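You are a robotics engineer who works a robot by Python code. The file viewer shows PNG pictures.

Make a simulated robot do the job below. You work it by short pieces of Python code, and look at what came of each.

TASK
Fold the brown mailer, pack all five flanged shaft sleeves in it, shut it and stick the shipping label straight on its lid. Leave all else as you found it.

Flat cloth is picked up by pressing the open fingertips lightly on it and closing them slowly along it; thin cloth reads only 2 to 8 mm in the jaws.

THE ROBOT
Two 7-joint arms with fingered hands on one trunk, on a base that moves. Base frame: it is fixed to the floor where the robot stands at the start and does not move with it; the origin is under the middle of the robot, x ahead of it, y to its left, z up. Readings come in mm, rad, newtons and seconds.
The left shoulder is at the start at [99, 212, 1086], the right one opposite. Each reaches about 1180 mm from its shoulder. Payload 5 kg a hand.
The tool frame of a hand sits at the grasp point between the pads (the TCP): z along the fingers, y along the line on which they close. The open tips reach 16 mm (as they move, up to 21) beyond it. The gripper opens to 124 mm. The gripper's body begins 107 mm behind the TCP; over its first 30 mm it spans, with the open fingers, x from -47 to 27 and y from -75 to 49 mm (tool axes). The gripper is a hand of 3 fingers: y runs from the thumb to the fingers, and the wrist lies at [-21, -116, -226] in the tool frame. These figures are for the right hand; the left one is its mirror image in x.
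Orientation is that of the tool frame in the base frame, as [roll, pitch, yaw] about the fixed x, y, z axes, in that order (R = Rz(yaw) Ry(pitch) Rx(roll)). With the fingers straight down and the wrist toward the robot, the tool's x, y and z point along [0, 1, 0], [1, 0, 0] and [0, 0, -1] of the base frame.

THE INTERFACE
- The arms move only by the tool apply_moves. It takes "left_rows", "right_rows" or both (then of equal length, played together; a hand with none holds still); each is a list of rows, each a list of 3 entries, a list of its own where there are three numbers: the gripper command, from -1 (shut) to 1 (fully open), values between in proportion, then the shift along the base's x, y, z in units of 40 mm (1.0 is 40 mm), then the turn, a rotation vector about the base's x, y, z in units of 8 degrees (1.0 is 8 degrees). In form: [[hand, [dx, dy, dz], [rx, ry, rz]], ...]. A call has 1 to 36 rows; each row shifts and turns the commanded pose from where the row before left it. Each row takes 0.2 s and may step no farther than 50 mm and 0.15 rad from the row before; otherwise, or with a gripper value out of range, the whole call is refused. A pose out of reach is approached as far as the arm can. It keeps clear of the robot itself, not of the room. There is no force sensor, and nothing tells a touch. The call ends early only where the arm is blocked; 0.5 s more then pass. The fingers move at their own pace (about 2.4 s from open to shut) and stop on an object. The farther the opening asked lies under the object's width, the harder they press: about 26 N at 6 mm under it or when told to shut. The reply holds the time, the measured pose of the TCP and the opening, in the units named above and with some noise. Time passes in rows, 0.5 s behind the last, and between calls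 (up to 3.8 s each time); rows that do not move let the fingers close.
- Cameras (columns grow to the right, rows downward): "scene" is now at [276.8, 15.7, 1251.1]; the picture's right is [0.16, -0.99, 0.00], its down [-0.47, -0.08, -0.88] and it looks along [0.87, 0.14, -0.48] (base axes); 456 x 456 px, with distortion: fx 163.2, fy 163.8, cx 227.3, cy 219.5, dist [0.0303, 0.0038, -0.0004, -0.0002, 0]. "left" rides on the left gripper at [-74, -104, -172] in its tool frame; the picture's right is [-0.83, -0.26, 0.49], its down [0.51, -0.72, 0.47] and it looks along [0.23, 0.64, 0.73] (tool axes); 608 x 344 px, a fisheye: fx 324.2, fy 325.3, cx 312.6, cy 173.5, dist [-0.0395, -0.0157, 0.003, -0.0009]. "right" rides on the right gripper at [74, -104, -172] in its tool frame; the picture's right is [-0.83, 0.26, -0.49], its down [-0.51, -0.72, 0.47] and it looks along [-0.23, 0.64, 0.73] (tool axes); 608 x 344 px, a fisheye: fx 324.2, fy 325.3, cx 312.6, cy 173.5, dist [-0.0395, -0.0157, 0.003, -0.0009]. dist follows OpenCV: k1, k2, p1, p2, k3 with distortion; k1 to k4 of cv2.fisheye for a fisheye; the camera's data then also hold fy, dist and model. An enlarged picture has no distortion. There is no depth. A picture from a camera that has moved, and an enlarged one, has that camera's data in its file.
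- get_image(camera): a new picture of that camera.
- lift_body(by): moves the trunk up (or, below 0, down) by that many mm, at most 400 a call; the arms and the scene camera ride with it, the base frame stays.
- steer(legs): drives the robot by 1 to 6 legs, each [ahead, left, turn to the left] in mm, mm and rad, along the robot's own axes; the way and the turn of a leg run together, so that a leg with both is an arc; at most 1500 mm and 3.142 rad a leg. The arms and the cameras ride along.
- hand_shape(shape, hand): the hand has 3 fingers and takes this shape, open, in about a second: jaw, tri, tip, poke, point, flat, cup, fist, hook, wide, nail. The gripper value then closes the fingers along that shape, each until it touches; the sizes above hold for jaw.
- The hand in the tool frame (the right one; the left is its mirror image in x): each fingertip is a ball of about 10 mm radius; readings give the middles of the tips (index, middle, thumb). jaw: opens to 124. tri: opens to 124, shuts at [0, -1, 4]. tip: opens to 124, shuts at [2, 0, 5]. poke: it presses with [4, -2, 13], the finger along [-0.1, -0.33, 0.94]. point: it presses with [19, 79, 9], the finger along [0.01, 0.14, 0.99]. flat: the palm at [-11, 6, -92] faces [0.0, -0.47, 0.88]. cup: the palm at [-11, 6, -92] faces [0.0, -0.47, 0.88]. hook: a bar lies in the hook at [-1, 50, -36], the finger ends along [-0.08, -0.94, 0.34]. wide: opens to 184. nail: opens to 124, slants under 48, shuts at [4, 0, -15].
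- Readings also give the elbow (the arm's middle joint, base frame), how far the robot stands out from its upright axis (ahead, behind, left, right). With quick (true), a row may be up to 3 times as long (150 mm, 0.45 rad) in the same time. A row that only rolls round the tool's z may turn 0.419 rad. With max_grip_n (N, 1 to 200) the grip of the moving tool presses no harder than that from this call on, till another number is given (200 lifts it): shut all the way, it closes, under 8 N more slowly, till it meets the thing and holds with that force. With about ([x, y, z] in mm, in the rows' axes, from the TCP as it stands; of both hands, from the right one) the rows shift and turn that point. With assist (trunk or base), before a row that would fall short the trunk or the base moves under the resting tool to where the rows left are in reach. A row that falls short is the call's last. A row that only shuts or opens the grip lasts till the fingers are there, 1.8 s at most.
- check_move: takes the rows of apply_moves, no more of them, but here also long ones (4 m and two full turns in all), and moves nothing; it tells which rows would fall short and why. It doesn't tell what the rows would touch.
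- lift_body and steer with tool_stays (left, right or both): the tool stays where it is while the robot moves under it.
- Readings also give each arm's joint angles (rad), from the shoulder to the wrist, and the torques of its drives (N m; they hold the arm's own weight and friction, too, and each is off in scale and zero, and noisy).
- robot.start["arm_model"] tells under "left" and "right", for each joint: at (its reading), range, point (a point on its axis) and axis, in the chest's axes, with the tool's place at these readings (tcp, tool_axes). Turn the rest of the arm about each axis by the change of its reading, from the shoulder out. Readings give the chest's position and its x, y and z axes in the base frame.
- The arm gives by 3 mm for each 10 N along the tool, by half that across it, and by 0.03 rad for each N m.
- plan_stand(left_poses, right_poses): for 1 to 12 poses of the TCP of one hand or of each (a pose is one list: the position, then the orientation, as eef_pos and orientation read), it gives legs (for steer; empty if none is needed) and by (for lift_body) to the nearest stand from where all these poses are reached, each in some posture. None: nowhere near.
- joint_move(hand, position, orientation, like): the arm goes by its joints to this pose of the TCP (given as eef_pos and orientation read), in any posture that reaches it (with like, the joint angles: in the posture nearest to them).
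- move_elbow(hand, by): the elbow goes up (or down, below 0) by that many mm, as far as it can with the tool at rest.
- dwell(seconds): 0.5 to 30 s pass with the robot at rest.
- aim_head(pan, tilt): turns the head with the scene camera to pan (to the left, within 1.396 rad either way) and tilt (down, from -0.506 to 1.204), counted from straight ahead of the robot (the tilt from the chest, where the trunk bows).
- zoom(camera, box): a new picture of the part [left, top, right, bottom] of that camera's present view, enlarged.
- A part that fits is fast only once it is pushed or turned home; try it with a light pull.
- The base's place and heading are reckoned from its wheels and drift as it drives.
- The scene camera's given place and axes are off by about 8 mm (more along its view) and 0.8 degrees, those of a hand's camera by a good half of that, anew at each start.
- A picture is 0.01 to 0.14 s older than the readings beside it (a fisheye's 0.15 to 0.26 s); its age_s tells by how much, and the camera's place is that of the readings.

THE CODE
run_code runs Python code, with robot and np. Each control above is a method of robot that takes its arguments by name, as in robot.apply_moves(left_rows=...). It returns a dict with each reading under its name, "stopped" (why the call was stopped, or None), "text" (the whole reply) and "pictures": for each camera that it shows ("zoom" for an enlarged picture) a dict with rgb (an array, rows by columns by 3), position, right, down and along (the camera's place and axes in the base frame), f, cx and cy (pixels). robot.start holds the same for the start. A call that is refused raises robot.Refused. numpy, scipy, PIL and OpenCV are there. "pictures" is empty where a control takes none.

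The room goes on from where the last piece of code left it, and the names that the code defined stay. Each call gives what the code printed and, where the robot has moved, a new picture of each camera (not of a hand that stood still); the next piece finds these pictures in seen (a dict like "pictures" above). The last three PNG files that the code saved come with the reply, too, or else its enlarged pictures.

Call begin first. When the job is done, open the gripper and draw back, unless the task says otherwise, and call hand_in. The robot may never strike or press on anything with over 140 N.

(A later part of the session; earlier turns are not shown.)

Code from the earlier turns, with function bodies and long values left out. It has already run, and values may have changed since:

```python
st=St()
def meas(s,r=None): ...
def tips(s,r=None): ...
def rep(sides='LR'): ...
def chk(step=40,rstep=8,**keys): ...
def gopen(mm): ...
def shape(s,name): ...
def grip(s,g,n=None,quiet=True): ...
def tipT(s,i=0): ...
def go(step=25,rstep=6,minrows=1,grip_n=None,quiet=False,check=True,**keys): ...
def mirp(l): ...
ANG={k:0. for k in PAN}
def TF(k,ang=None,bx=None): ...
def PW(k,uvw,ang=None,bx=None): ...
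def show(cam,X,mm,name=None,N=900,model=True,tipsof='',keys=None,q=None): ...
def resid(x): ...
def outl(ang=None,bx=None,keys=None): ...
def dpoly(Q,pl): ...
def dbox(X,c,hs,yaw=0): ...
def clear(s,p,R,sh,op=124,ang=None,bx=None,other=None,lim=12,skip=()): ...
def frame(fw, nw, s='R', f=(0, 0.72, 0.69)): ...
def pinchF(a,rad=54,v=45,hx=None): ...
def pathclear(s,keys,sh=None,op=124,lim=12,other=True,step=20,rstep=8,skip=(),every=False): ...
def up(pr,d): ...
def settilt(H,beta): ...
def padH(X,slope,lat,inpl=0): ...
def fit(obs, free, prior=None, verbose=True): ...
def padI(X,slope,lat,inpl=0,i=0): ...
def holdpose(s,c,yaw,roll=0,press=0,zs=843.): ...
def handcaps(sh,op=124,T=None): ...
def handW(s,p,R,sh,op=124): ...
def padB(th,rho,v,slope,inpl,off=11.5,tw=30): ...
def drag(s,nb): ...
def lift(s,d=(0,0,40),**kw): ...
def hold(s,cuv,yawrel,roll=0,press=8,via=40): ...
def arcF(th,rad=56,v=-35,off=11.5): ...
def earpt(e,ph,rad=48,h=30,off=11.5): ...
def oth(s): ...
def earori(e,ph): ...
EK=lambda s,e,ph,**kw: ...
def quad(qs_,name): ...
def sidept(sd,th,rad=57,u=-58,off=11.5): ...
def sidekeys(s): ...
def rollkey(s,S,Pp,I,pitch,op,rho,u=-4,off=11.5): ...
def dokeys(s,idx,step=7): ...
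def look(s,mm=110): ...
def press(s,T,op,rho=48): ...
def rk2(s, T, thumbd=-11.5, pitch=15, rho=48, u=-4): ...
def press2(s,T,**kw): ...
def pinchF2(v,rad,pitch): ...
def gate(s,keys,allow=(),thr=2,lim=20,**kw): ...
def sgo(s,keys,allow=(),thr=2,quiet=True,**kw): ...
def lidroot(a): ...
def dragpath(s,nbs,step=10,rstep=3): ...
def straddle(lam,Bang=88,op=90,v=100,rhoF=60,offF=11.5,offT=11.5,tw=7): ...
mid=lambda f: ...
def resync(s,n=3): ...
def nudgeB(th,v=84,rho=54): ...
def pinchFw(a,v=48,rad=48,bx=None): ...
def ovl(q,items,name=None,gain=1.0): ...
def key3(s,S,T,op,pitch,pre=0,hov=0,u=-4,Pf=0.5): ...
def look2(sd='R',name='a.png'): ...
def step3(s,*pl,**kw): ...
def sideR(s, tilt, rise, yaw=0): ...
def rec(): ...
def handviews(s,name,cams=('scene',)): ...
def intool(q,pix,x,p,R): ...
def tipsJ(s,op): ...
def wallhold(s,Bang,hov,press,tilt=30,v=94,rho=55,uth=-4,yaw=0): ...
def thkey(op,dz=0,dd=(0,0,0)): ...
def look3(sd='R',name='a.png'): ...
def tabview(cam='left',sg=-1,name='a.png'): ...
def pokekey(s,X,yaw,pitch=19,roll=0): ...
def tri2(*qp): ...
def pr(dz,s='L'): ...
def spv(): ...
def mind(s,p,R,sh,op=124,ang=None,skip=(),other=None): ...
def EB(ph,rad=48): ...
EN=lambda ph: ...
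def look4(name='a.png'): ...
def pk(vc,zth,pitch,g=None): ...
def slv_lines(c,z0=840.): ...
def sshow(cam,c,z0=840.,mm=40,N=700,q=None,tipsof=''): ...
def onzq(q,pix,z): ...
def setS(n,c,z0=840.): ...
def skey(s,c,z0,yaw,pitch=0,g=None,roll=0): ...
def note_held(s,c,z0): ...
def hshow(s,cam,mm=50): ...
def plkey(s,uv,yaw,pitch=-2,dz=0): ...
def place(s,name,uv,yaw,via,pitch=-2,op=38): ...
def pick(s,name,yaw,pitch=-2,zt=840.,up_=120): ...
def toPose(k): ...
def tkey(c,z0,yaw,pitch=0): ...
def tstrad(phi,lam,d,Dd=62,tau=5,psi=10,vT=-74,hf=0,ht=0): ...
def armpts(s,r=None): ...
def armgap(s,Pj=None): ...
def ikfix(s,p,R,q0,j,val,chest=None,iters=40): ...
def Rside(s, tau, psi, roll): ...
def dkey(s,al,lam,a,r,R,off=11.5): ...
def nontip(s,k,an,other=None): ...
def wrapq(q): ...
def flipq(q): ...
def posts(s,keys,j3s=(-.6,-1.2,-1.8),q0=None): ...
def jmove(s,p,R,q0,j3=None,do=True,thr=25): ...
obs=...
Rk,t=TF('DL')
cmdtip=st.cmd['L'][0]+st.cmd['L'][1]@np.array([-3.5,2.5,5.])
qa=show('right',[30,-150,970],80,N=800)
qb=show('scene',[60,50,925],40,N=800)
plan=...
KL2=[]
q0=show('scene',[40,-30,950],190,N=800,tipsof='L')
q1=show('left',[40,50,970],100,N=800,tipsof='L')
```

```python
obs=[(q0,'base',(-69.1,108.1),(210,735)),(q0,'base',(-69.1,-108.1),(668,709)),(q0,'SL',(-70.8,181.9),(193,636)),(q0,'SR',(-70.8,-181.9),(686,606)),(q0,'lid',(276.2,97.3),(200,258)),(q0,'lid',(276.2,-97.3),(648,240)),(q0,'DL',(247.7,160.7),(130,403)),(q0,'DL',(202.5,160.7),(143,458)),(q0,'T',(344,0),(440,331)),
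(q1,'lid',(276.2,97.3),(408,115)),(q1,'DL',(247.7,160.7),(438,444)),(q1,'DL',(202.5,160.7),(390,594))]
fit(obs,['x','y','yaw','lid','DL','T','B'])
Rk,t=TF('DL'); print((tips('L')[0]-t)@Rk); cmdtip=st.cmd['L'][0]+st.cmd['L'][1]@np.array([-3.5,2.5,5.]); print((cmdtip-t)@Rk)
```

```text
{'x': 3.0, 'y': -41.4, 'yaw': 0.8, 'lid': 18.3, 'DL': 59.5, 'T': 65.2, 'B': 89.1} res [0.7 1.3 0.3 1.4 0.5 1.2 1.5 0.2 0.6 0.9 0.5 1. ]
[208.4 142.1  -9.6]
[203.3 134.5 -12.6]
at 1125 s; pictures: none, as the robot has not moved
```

```python
plan=[(66,18,46,31,24,12),(76,16,48,30,33,8),(85,13,48,28,36,8),(92,10,48,28,36,8)]
KL3=[]
for al,lam,r_,tau,psi,roll in plan:
    k,an=dkey('L',al,lam,64,r_,Rside('L',tau,psi,roll),off=9); KL3.append(k); print(al,nontip('L',k,an),clear('L',*k,'poke',0,an,other=oth('R'),lim=30,skip=('DL',)))
chk(L=KL3,step=10,rstep=4)
for k in KL3:
    go(L=[k],step=4,rstep=2.5,quiet=True); print(armgap('L'),tipT('L'),[round(x,2) for x in st.last['left_joint angles']],np.round(meas('L')[0]-st.cmd['L'][0],1))
ANG['DL']=92; ANG['lid']=10
q0=show('scene',[40,-30,950],190,N=800,tipsof='L'); q1=show('left',[40,30,970],100,N=800,tipsof='L')
quad([q0,q1],'a.png')
```

```text
66 (np.float64(12.55309513903753), 'DL', np.str_('th1')) 
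76 (np.float64(13.525389501920149), 'DL', np.str_('th1')) 
85 (np.float64(16.90705231930605), 'DL', np.str_('th1')) 
92 (np.float64(18.819129988467942), 'DL', np.str_('ix1')) 
left hand would fall short: row 8, 9 (row 8: joint 3, 5 at its end (1 is at the shoulder); short by 3.0 mm and 0.052 rad; another posture of the arm reaches the last pose; with assist the robot looks for a place from which the rows are in reach)
left fingertips at the last pose, as now bent (base frame): [[791.0, 48.0, 973.0], [747.0, 89.0, 984.0], [758.0, 77.0, 1000.0]]
(159, 'table') [-6.5 -6.2  0.4] [2.25, 0.91, -2.27, 2.11, 2.81, 0.69, -0.04] [ 2.  -0.4 -0.7]
(168, 'table') [-4.9 -1.1  2.9] [2.46, 0.69, -2.56, 2.17, 2.86, 0.96, 0.27] [ 2.8  2.7 -0.3]
CHECK 0 2 left hand would fall short: row 2 (row 2: joint 3, 5 at its end (1 is at the shoulder); short by 5.0 mm and 0.035 rad; another posture of the arm reaches the last pose; with assist the robot looks for a place from which the rows are in reach)
left fingertips at the last pose, as now bent (base frame): [[793.0, 59.0, 968.0], [746.0, 99.0, 980.0], [756.0, 85.0, 995.0]]
Traceback (most recent call last):
  File "code241", line 7, in <module>
    go(L=[k],step=4,rstep=2.5,quiet=True); print(armgap('L'),tipT('L'),[round(x,2) for x in st.last['left_joint angles']],np.round(meas('L')[0]-st.cmd['L'][0],1))
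    ~~^^^^^^^^^^^^^^^^^^^^^^^^^^^^^^^^^^^
  File "code22", line 9, in go
    print('CHECK',a,N,c['text']); raise RuntimeError('unreachable')
                                  ^^^^^^^^^^^^^^^^^^^^^^^^^^^^^^^^^
RuntimeError: unreachable
at 1129 s; pictures: scene, left
```

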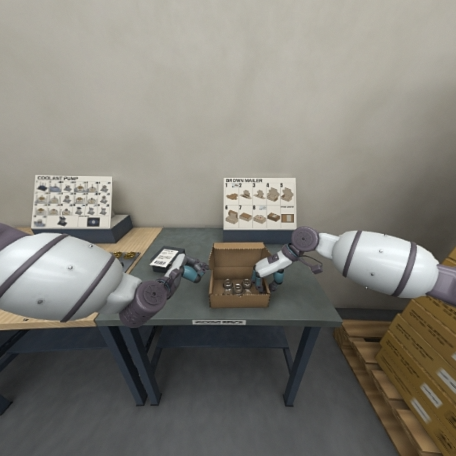

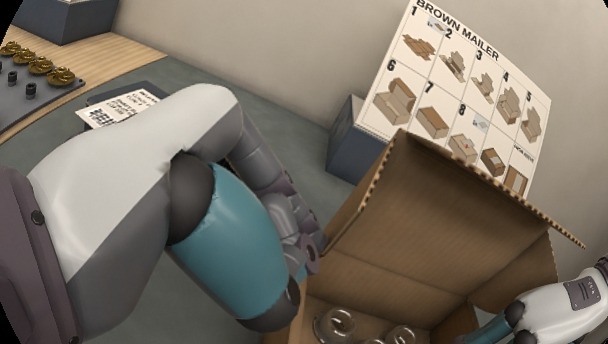

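```python
resync('L',1)
plan=[(78,15,48,24,33,16),(86,12,48,22,34,18),(93,10,48,22,34,18)]
KL3=[dkey('L',al,lam,64,r_,Rside('L',tau,psi,roll),off=9)[0] for al,lam,r_,tau,psi,roll in plan]
c=chk(L=KL3,step=10,rstep=4)
if c['text'].startswith('every'):
  for k in KL3:
    go(L=[k],step=4,rstep=2.5,quiet=True); print(armgap('L'),tipT('L'),[round(x,2) for x in st.last['left_joint angles']],np.round(meas('L')[0]-st.cmd['L'][0],1))
ANG['DL']=92; ANG['lid']=10
q0=show('scene',[40,-30,950],190,N=800,tipsof='L'); q1=show('left',[40,30,970],100,N=800,tipsof='L')
quad([q0,q1],'a.png')
```

```text
every row is in reach
left fingertips at the last pose, as now bent (base frame): [[795.0, 50.0, 971.0], [749.0, 93.0, 977.0], [755.0, 78.0, 993.0]]
(141, 'table') [-3.8  3.3  3.3] [2.28, 0.78, -2.42, 2.15, 2.68, 1.04, 0.19] [ 0.3  0.1 -0.5]
(133, 'table') [-4.1  0.8  3.9] [2.21, 0.8, -2.35, 2.14, 2.63, 1.06, 0.16] [ 0.3 -0.6 -0.3]
(135, 'table') [-4.1  0.8  3.9] [2.18, 0.82, -2.29, 2.15, 2.65, 1.05, 0.11] [ 0.1 -0.9  0.4]
at 1132 s; pictures: scene, left, a.png
```

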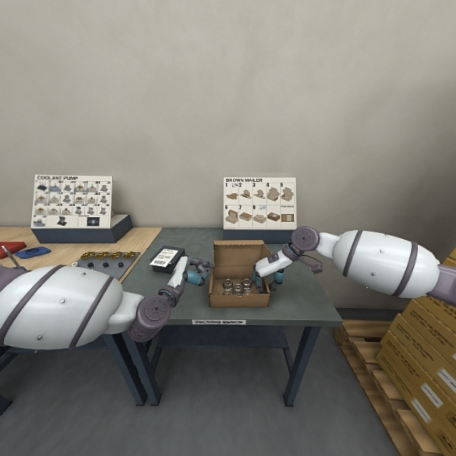

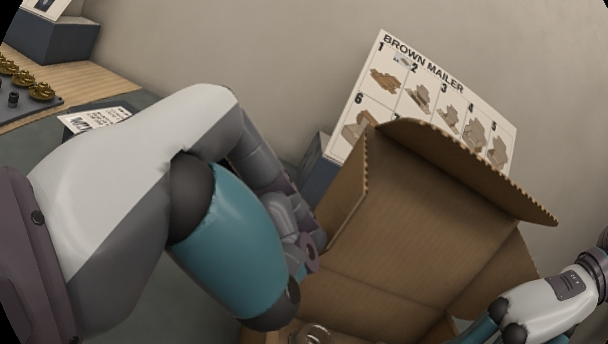

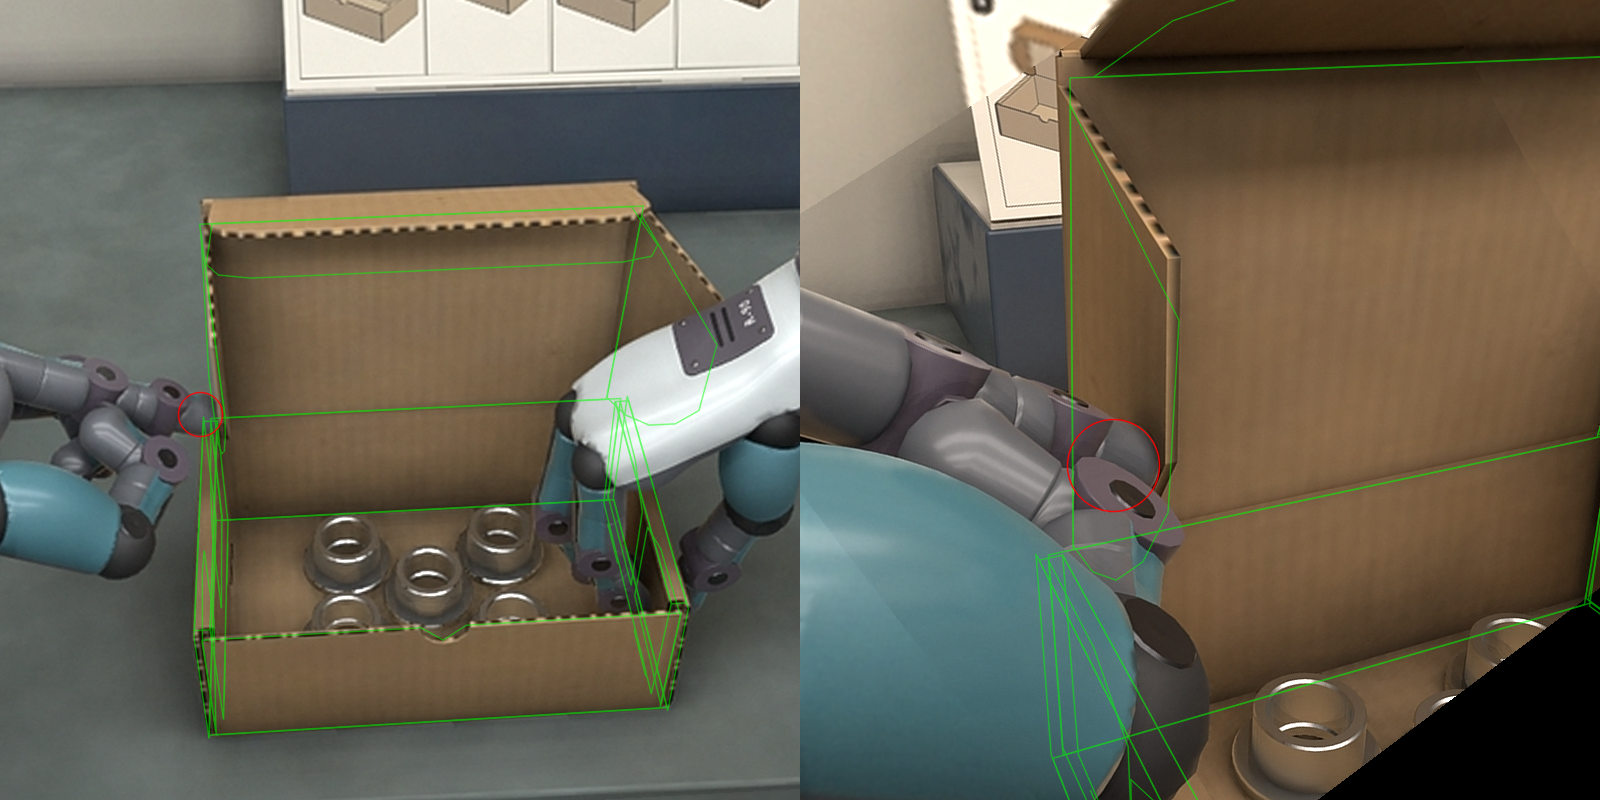

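```python
obs=[(q0,'base',(-69.1,108.1),(210,735)),(q0,'base',(-69.1,-108.1),(668,709)),(q0,'SL',(-70.8,181.9),(195,634)),(q0,'SR',(-70.8,-181.9),(689,603)),(q0,'lid',(276.2,97.3),(203,201)),(q0,'lid',(276.2,-97.3),(636,183)),(q0,'DL',(247.7,160.7),(214,338)),(q0,'T',(344,0),(425,226)),
(q1,'lid',(276.2,97.3),(260,54)),(q1,'DL',(247.7,160.7),(373,257)),(q1,'DL',(202.5,160.7),(371,463))]
fit(obs,['x','y','yaw','lid','DL','T','B'])
Rk,t=TF('DL'); print((tips('L')[0]-t)@Rk)
p,R=st.cmd['L']
go(L=[(p+[2,12,0],R),(p+[8,28,0],R),(p+[12,55,10],R)],step=6,quiet=True)
ANG['DL']=60
pc,Rc=st.cmd['R']
go(R=[(pc+[0,0,8],Rc)],step=3,quiet=True); grip('R',gopen(36))
p1=pc+[0,0,8]
K=[(p1+[-3,0,50],Rc),(p1+[-25,-20,90],Rc),(np.array([-70,-230,1060.]),Rc)]
sgo('R',K,step=15,quiet=False)
q0=show('scene',[40,-45,950],190,N=900,tipsof='L'); q1=show('left',[40,0,970],130,N=900,tipsof='L')
quad([q0,q1],'a.png')
```

```text
{'x': 3.6, 'y': -41.8, 'yaw': 0.8, 'lid': 1.0, 'DL': 94.5, 'T': 66.8, 'B': 90.6} res [0.8 1.5 0.6 2.  1.  0.6 1.7 3.8 3.2 0.9 0.8]
[200.1 153.5 -10.2]
R 22 close: DR/palm:5@0 T/palm:11@5 IR/mi2:13@0 PR/th2:13@2 SR/th2:13@0 eFR/th2:16@0 F/ix2:17@0
R jaw p [ -68.  -230.6 1060.3] ypr [86.7 -0.  -0.1] err [ 2.  -0.6  0.3] rerr [-0.  -0.1 -0.1] open 37.5 elb [-401.  -615.  1208.1]
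   q [1.95, 1.09, -1.3, 1.83, 2.02, -1.28, -0.8] tau [33.38, 3.3, 18.13, 0.06, 0.72, 0.79, 0.15]
at 1142 s; pictures: scene, right, left, a.png
```

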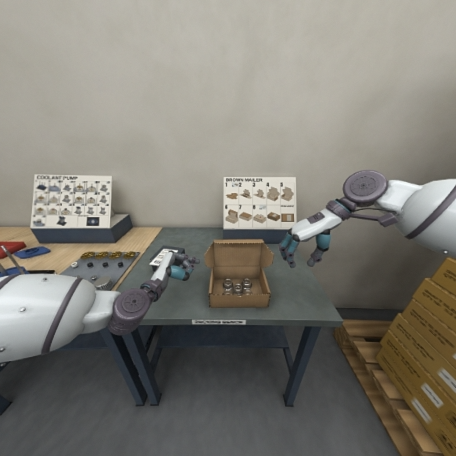

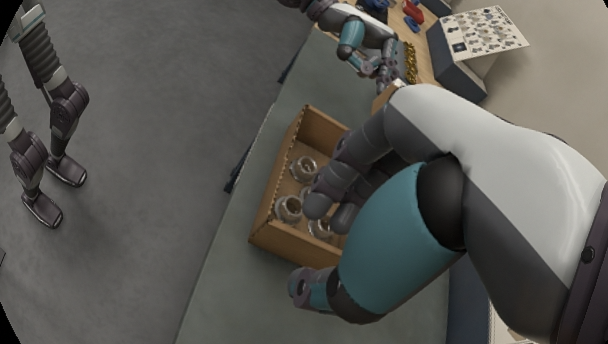

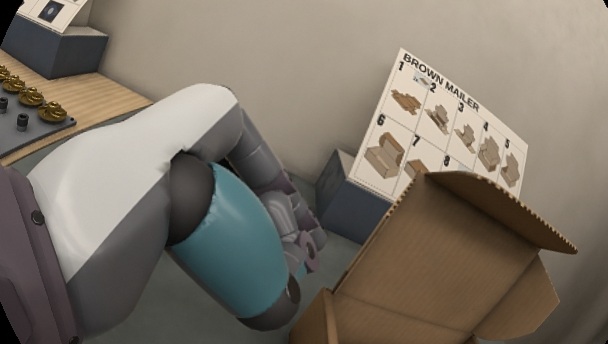

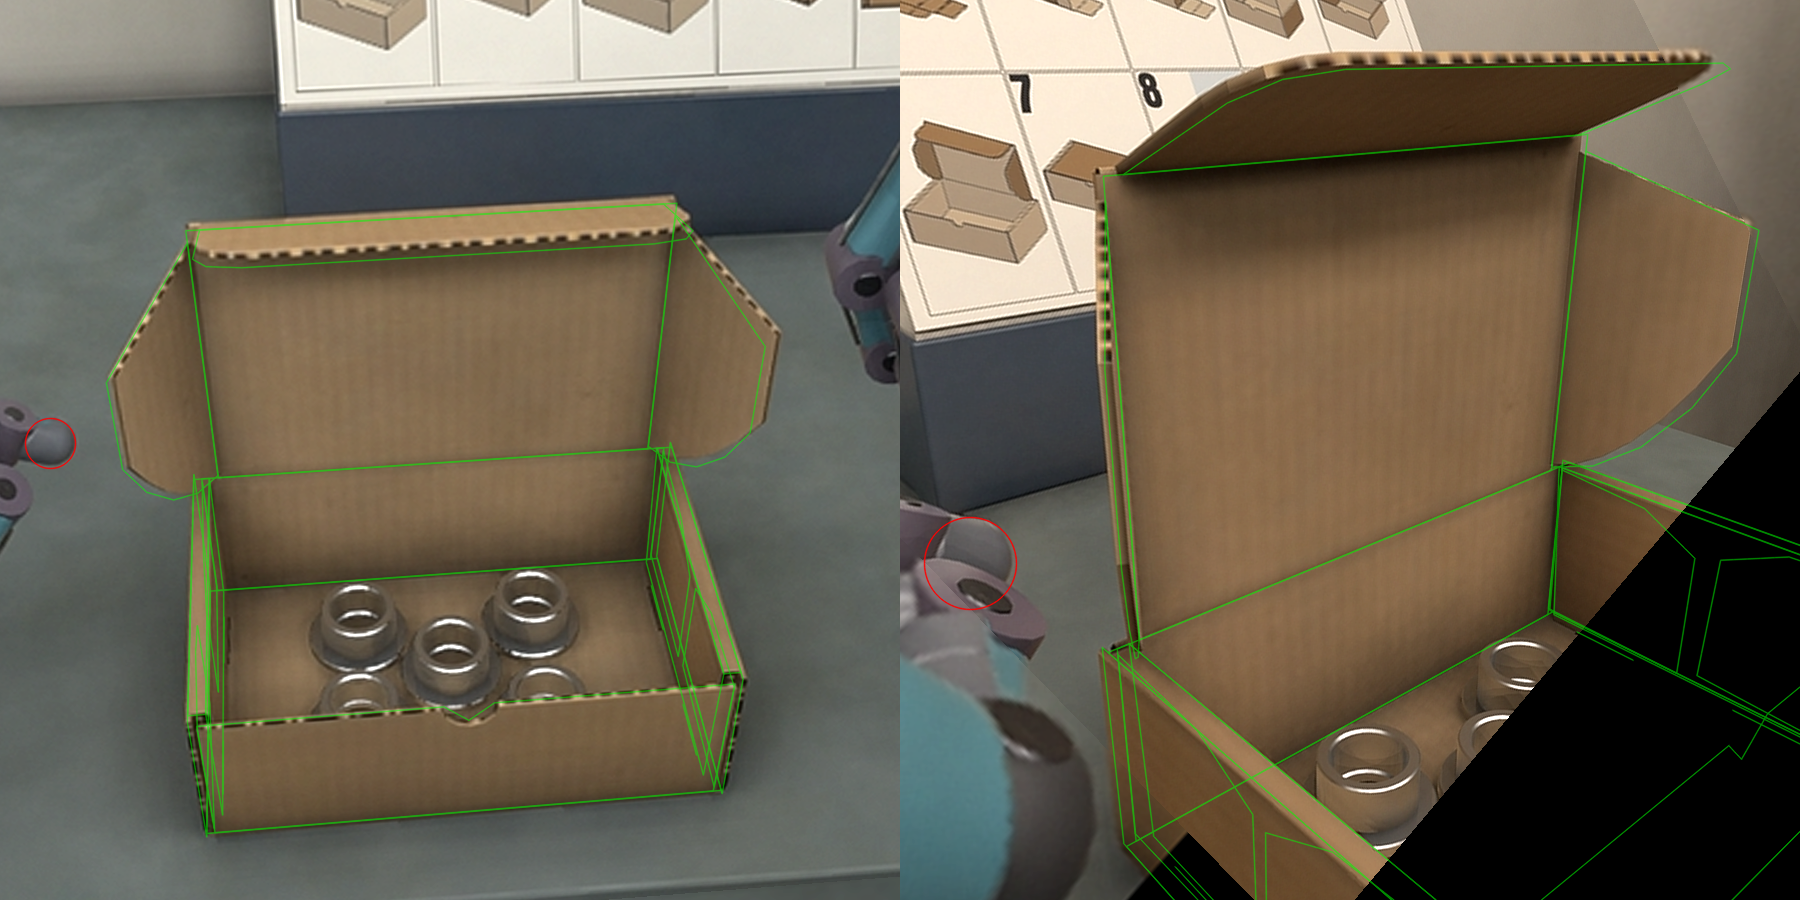

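```python
obs=[(q0,'base',(-69.1,108.1),(207,833)),(q0,'base',(-69.1,-108.1),(723,792)),(q0,'SL',(-70.8,181.9),(189,721)),(q0,'SR',(-70.8,-181.9),(745,680)),(q0,'lid',(276.2,97.3),(188,224)),(q0,'lid',(276.2,-97.3),(674,198)),(q0,'DL',(247.7,160.7),(112,378)),(q0,'DR',(247.7,-160.7),(780,332)),(q0,'T',(344,0),(445,243)),
(q1,'lid',(276.2,97.3),(198,171)),(q1,'DL',(247.7,160.7),(204,360)),(q1,'DR',(247.7,-160.7),(851,222)),(q1,'SL',(70.8,181.9),(203,650))]
ANG['B']=89.5
fit(obs,['x','y','yaw','lid','DL','DR','T'])
grip('R',1); shape('R','poke'); st.last=robot.dwell(seconds=1.5); print(st.last['right_fingertips'])
RR2=Rside('R',26,34,12); RL2=Rside('L',22,34,18)
kR,_=dkey('R',ANG['DR'],ANG['lid'],92,43,RR2,off=22)
jmove('R',kR[0]+[-20,-70,50],RR2,[1.4,1.1,-1.25,2.15,0.0,-.75,2.5])
```

```text
{'x': 3.2, 'y': -42.1, 'yaw': 0.7, 'lid': 1.0, 'DL': 61.6, 'DR': 58.7, 'T': 66.0} res [0.3 0.8 1.  0.6 0.8 0.5 0.9 0.1 1.5 0.9 0.6 0.3 1. ]
[[5.5, 1.2, 3.8], [-12.7, -4.4, -56.4], [9.6, -5.1, -50.5]]
qf [ 1.5  1.4 -1.2  2.1  0.1 -0.5  2.5] 0.4
worst (55.0, np.float64(0.17), [-38.0, -256.0, 1020.0], ['DR/mi0:55'], (317, 'table'))
None
R poke p [  25.2 -254.8 1054.2] ypr [-7.7 23.  61.4] err [0. 0. 0.] rerr [ 0.  0. -0.] open 0.0 elb [-525.3 -661.8 1157. ]
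   q [1.43, 1.33, -1.15, 2.13, 0.15, -0.46, 2.4] tau [25.27, 16.82, 17.67, 3.7, -0.76, 0.56, -0.01]
at 1152 s; pictures: scene, right
```

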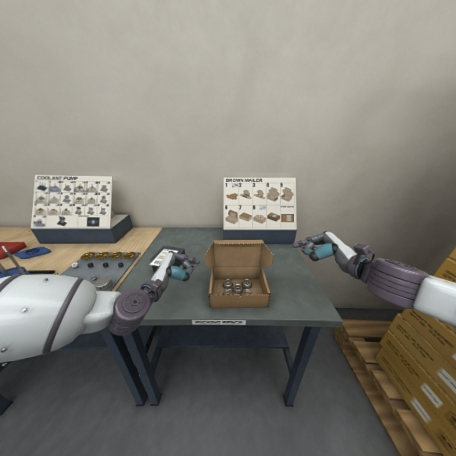

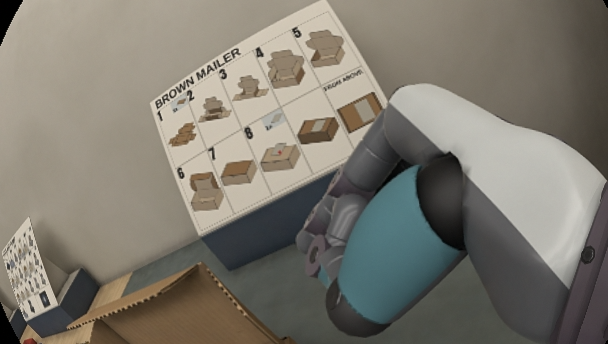

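```python
RS={'L':RL2,'R':RR2}
def two(al,lam,off=9,a=92,r=43,dal=(0,0)):
    return {s:dkey(s,al+d,lam,a,r,RS[s],off=off)[0] for s,d in zip('LR',dal)}
pre=two(60,1,22)
sgo('L',[(pre['L'][0]+[0,15,0],RL2),pre['L']],step=12); sgo('R',[(pre['R'][0]+[0,-25,5],RR2),pre['R']],step=15); rep()
seq=[two(60,1),two(72,2),two(84,2),two(94,2)]; lean=[two(94,l) for l in (10,18,26,34,42,50,58)]
chk(step=12,L=[k['L'] for k in seq+lean],R=[k['R'] for k in seq+lean])
for l,k in zip((10,18,26,34,42,50,58),lean):
    an=dict(ANG,lid=l,DL=92,DR=92); print(l,[clear(s,*k[s],'poke',0,an,lim=25,skip=('D'+s,)) for s in 'LR'])
go(L=[k['L'] for k in seq],R=[k['R'] for k in seq],step=4)
ANG.update(DL=94,DR=94,lid=2); print(tipT('L'),tipT('R'))
q0=show('scene',[40,-45,950],150,N=900,tipsof='LR'); q1=show('left',[50,30,970],100,N=900,tipsof='L'); q2=show('right',[50,-120,970],100,N=900,tipsof='R')
quad([q0,q0,q1,q2],'a.png')
```

```text
L 6 close: DL/ix2:11@5
R 10 close: DR/ix2:8@9
L poke p [  41.    99.6 1003.1] ypr [ -6.5  37.9 -61.9] err [ 1.5 -1.  -1.3] rerr [-0.  -0.2  0.1] open 0.0 elb [-347.5  583.6 1237.7]
   q [2.14, 0.94, -2.14, 2.11, 2.68, 0.89, 0.01] tau [35.9, -1.66, 14.83, 3.07, -1.37, 1.14, 0.28]
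R poke p [  40.8 -182.3 1006.8] ypr [-7.1 23.2 61.7] err [-2.   1.3  1.8] rerr [ 0.1 -0.1  0.2] open 0.0 elb [-475.3 -632.3 1102. ]
   q [1.36, 1.16, -1.14, 2.1, 0.02, -0.58, 2.44] tau [27.95, 16.8, 17.46, 6.16, -1.01, 0.49, 0.02]
every row is in reach
left fingertips at the last pose, as now bent (base frame): [[754.0, 39.0, 927.0], [707.0, 81.0, 934.0], [714.0, 67.0, 950.0]]
right fingertips at the last pose, as now bent (base frame): [[805.0, -158.0, 930.0], [783.0, -217.0, 939.0], [783.0, -202.0, 955.0]]
10 ['', '']
18 ['', '']
26 ['', '']
34 ['', '']
42 ['', '']
50 ['PL/ix2:15 IL/ix2:15 SL/ix2:15 eFL/ix2:19', 'PR/ix2:16 IR/ix2:16 SR/ix2:17 eFR/ix2:21 T/th1:22']
58 ['PL/ix2:1 IL/ix2:1 SL/ix2:2 eFL/ix2:5 F/th1:13 T/th1:22', 'PR/ix2:2 IR/ix2:3 SR/ix2:4 eFR/ix2:7 F/th1:16 T/th1:18']
L poke p [  21.6   65.5 1003.1] ypr [ -6.4  38.  -61.9] err [ 0.5 -0.3 -0.3] rerr [-0.  -0.3  0.2] open 0.0 elb [-326.2  569.5 1235.3]
   q [2.14, 0.88, -2.14, 2.16, 2.72, 0.98, -0.02] tau [37.26, -2.28, 14.69, 4.64, -1.47, 0.69, 0.08]
R poke p [  22.5 -150.2 1005.3] ypr [-7.1 23.2 61.7] err [-1.  -0.8  1.3] rerr [ 0.1 -0.1  0.2] open 0.0 elb [-462.9 -625.8 1090.7]
   q [1.36, 1.13, -1.15, 2.17, -0.01, -0.67, 2.44] tau [27.72, 15.75, 16.07, 7.95, -1.13, 0.88, -0.19]
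[-5.8  0.4  4.4] [4.3 2.1 4. ]
at 1159 s; pictures: scene, right, left, a.png
```

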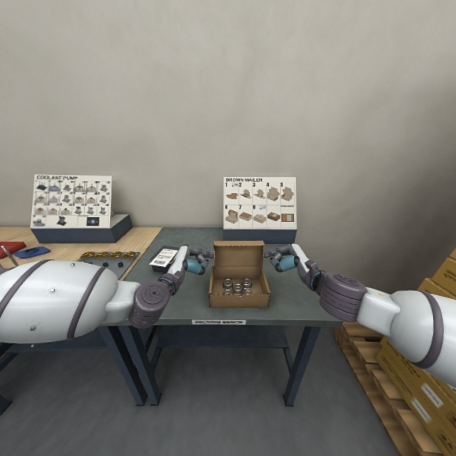

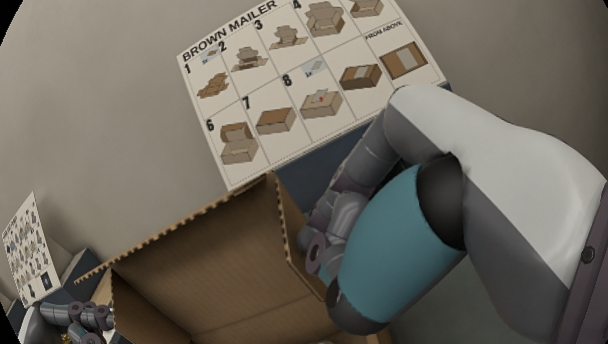

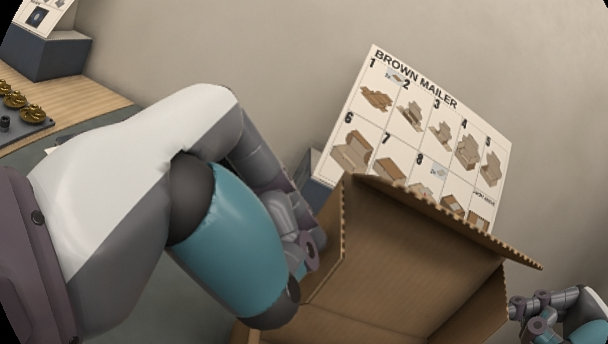

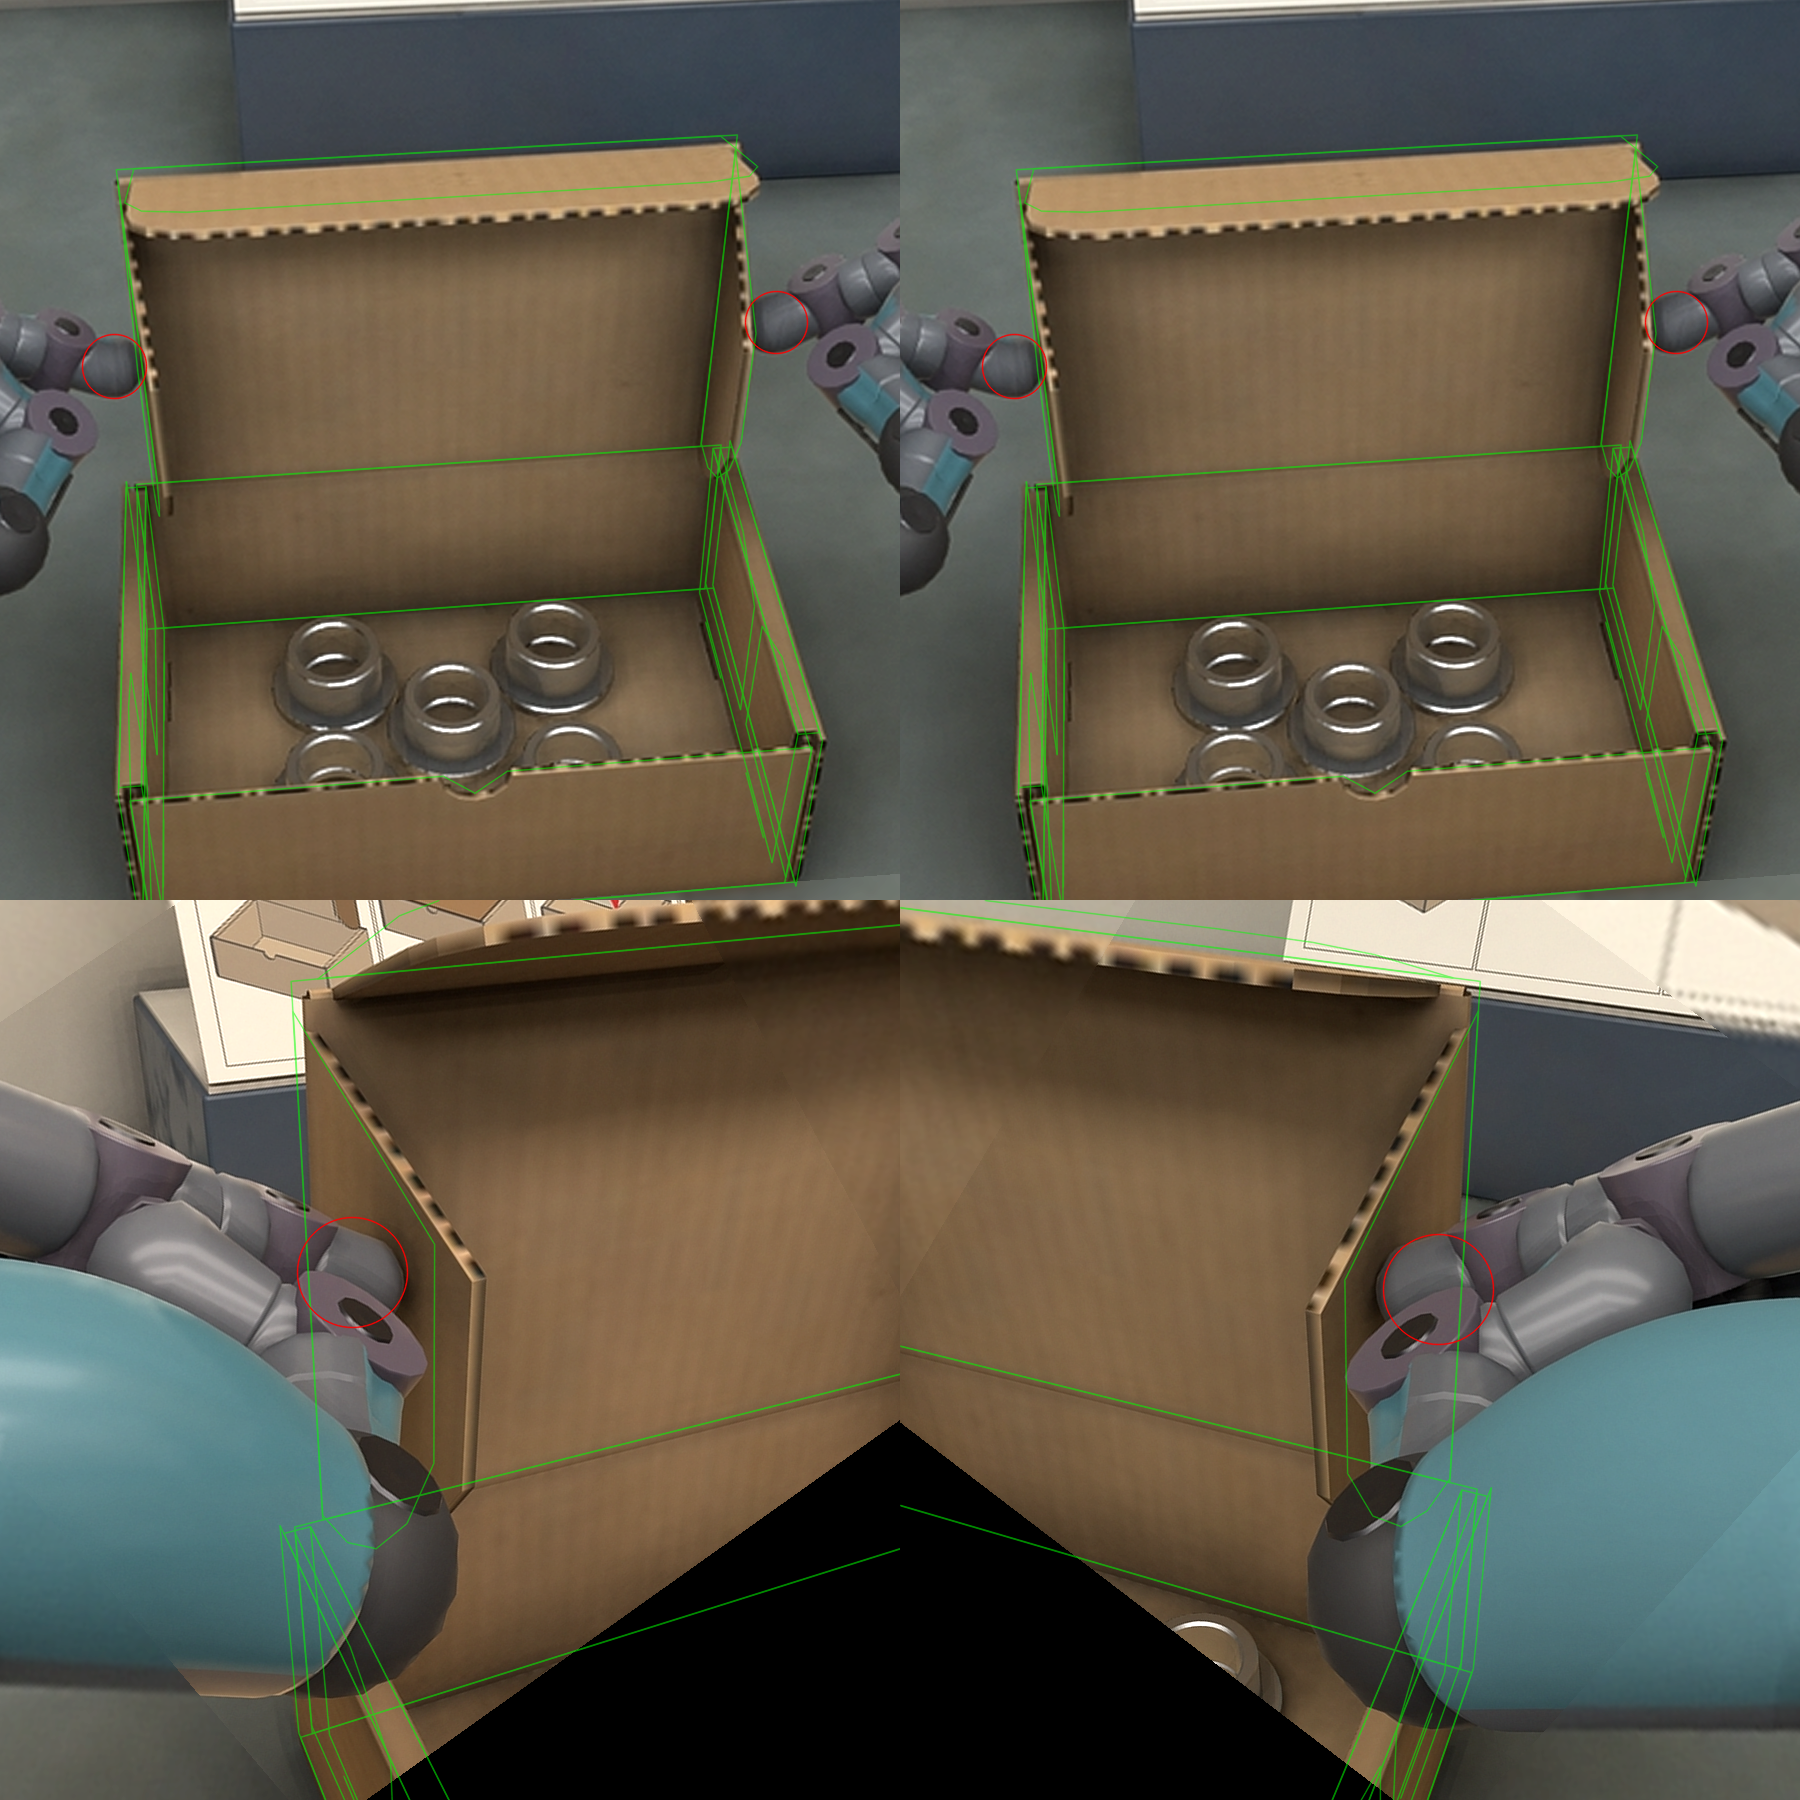

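```python
lean=[two(93,l) for l in (8,14,20,26,31)]
go(L=[k['L'] for k in lean],R=[k['R'] for k in lean],step=4)
ANG.update(DL=95,DR=95,lid=32); print(tipT('L'),tipT('R'))
q0=show('scene',[20,-45,930],150,N=900,tipsof='LR'); q1=show('left',[30,30,940],100,N=900,tipsof='L'); q2=show('right',[30,-120,940],100,N=900,tipsof='R'); q3=show('scene',[20,-45,930],150,N=900,model=False)
quad([q0,q3,q1,q2],'a.png')
```

```text
L poke p [-17.7  65.6 968.8] ypr [ -6.2  37.7 -61.9] err [-0.6 -0.5 -1.1] rerr [-0.1 -0.1  0.3] open 0.0 elb [-330.7  570.9 1213.5]
   q [2.06, 0.89, -2.17, 2.2, 2.63, 1.05, -0.01] tau [35.42, 0.06, 13.15, 5.96, -1.4, 1.01, 0.14]
R poke p [ -16.5 -148.   970.9] ypr [-7.4 23.  61.8] err [-1.9  2.7  0.5] rerr [0.2 0.  0.2] open 0.0 elb [-487.4 -630.6 1079.3]
   q [1.24, 1.16, -1.14, 2.22, -0.16, -0.68, 2.54] tau [25.17, 17.37, 16.51, 7.9, -1.14, 0.55, -0.07]
[-4.   2.1  4. ] [3.9 1.2 4. ]
at 1163 s; pictures: scene, right, left, a.png
```

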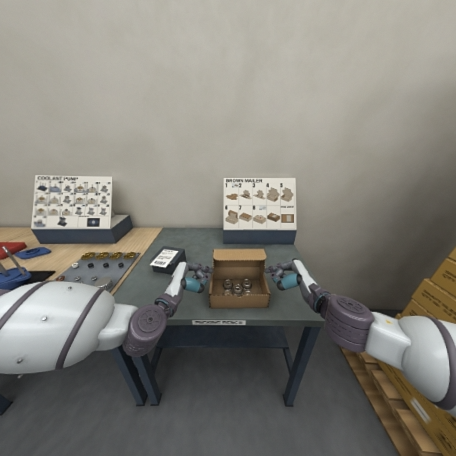

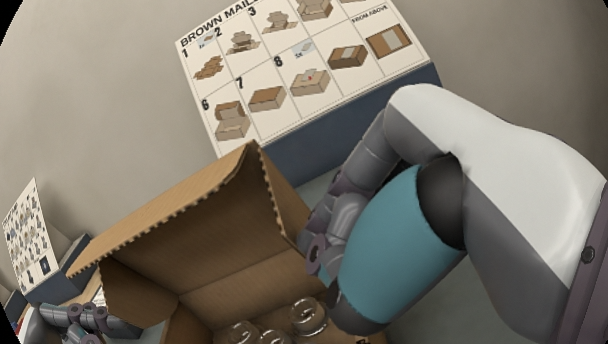

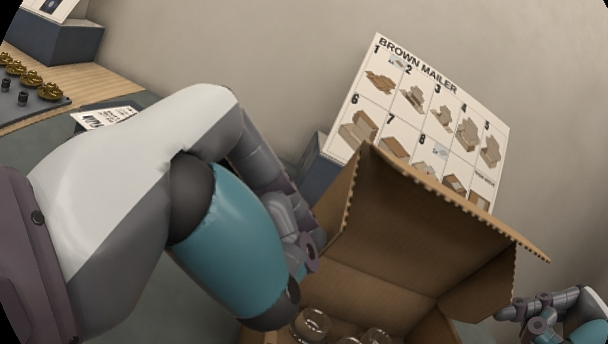

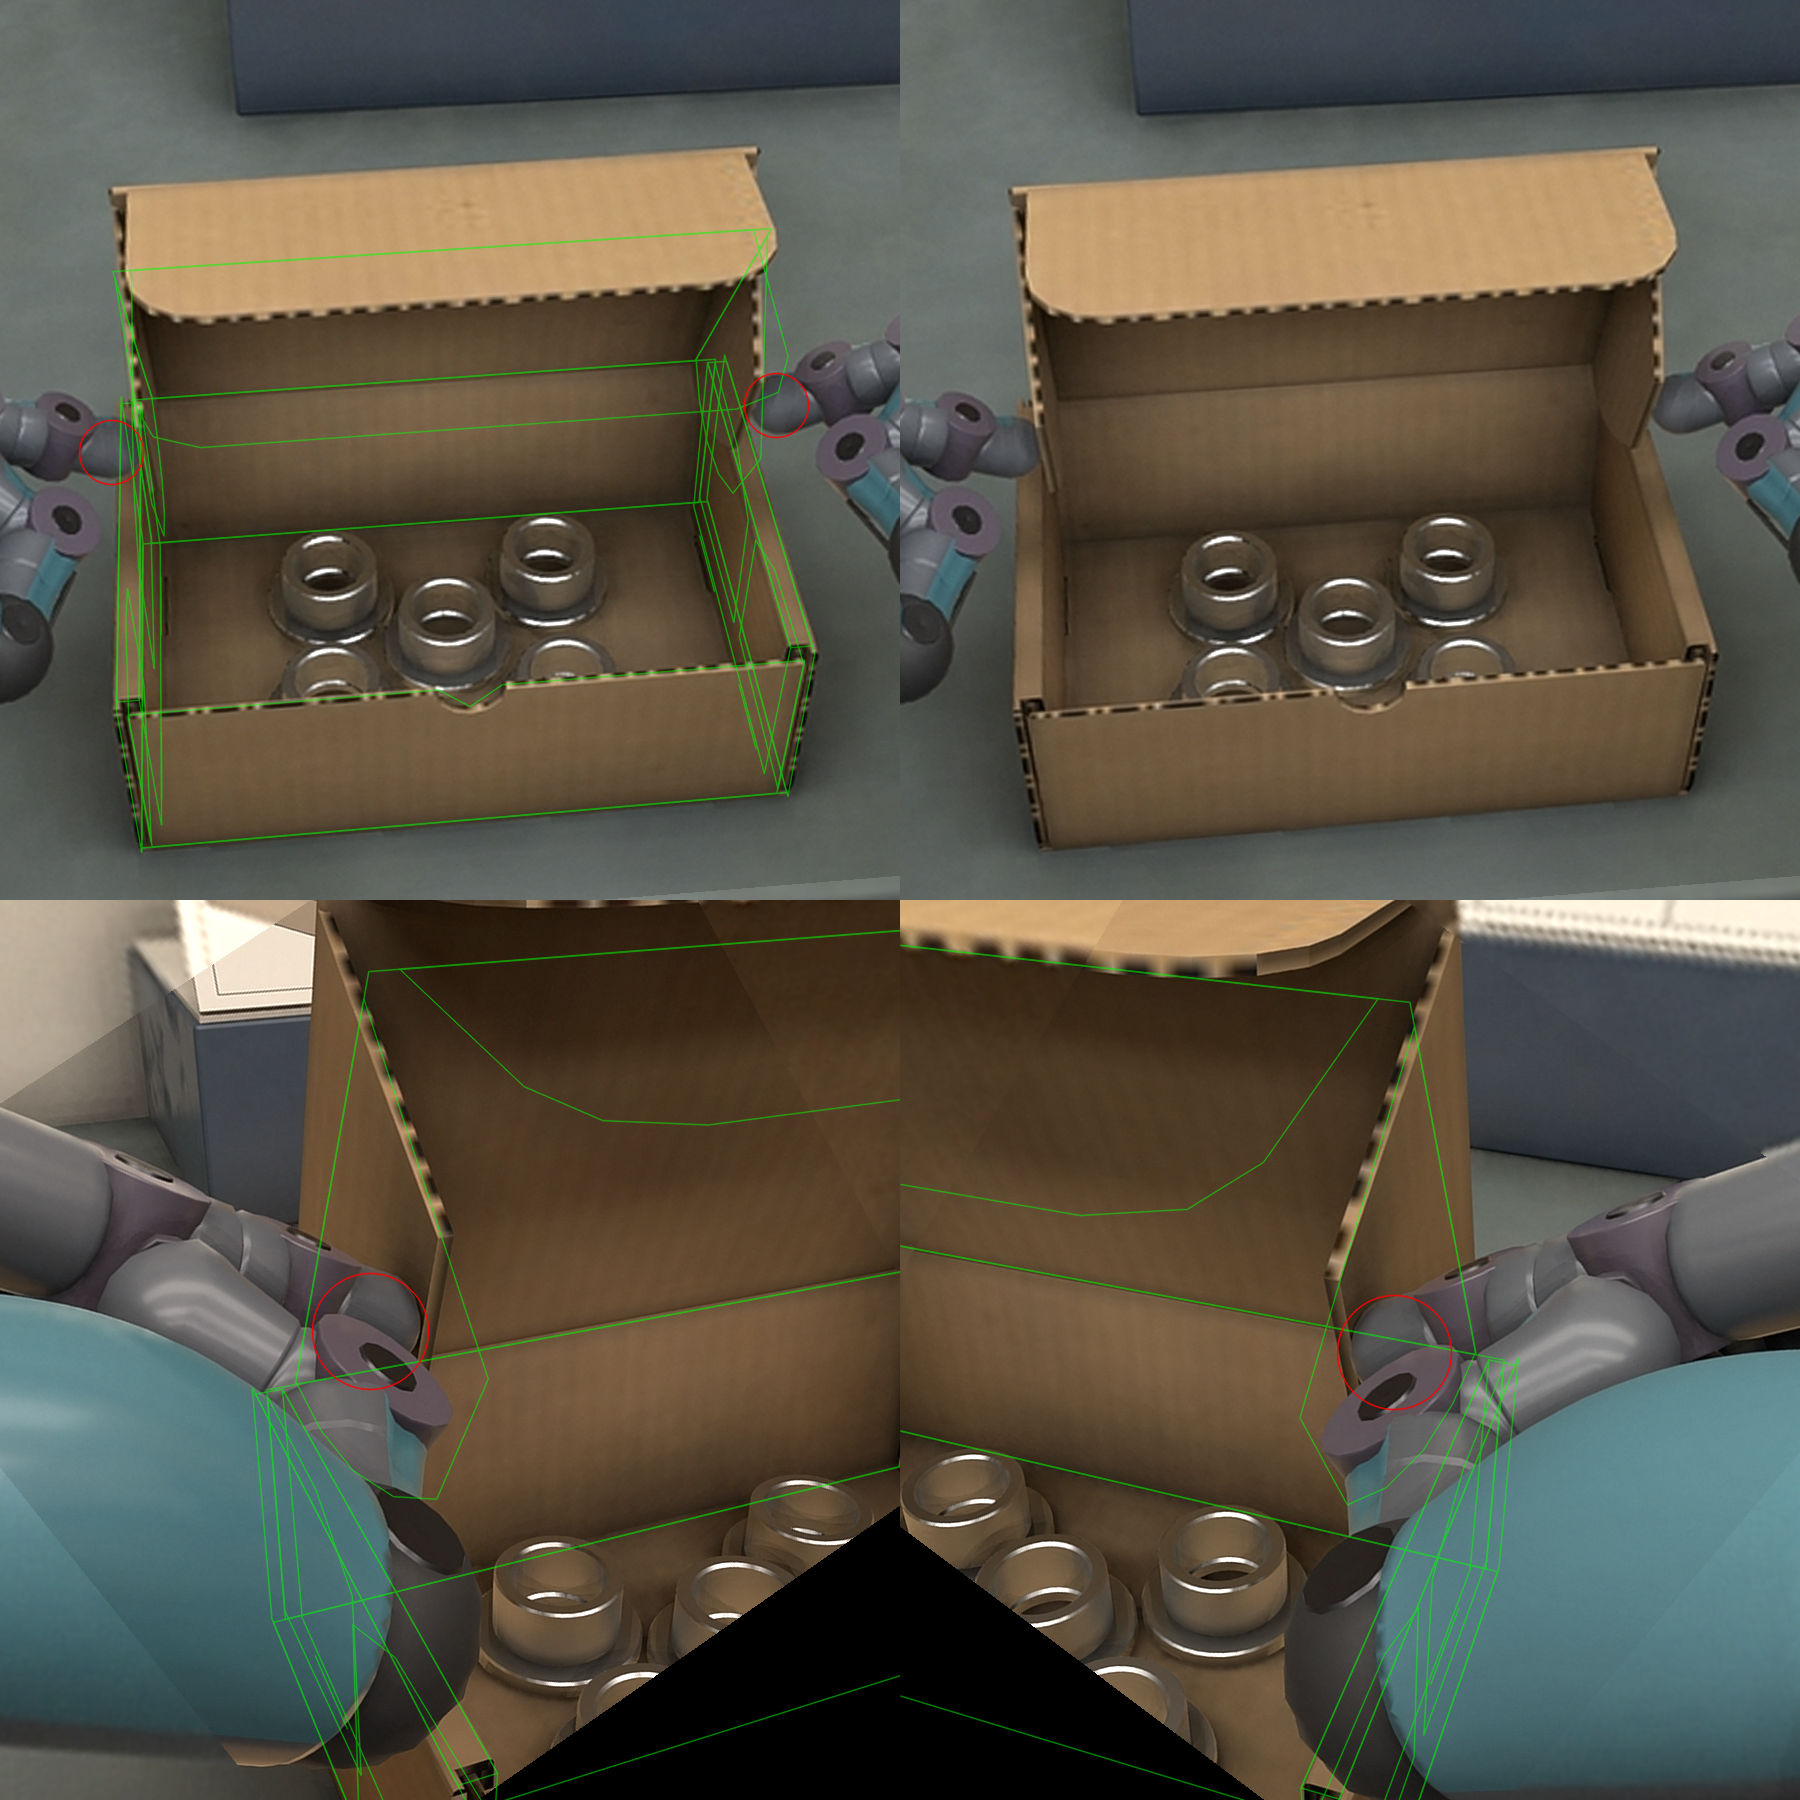

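```python
obs=[(q0,'lid',(276.2,97.3),(110,190)),(q0,'lid',(276.2,-97.3),(759,150)),(q0,'T',(344,0),(450,304)),(q1,'DL',(247.7,160.7),(445,337)),(q2,'DR',(247.7,-160.7),(433,378)),(q0,'DR',(202.5,-160.7),(737,447)),(q0,'DL',(202.5,160.7),(151,490))]
fit(obs,['lid','DL','DR','T'])
for s in 'LR':
    Rk,t=TF('D'+s); print(s,(tips(s)[0]-t)@Rk)
cl=PW('base',(58,99,73)); cr=PW('base',(58,-99,73))
qs=[show('scene',cl,30,N=800,model=False),show('scene',cr,30,N=800,model=False),show('right',cl,35,N=800,model=False),show('left',cr,35,N=800,model=False)]
for q in qs: q['ov']=np.clip(q['ov']*1.6,0,255).astype('uint8')
quad(qs,'a.png')
```

```text
{'lid': 20.9, 'DL': 92.9, 'DR': 93.9, 'T': 65.6} res [0.5 0.2 3.3 0.1 0.4 0.4 0.3]
L [225.1 157.3  -9.7]
R [ 227.1 -158.6   -8.2]
at 1163 s; pictures: a.png
```

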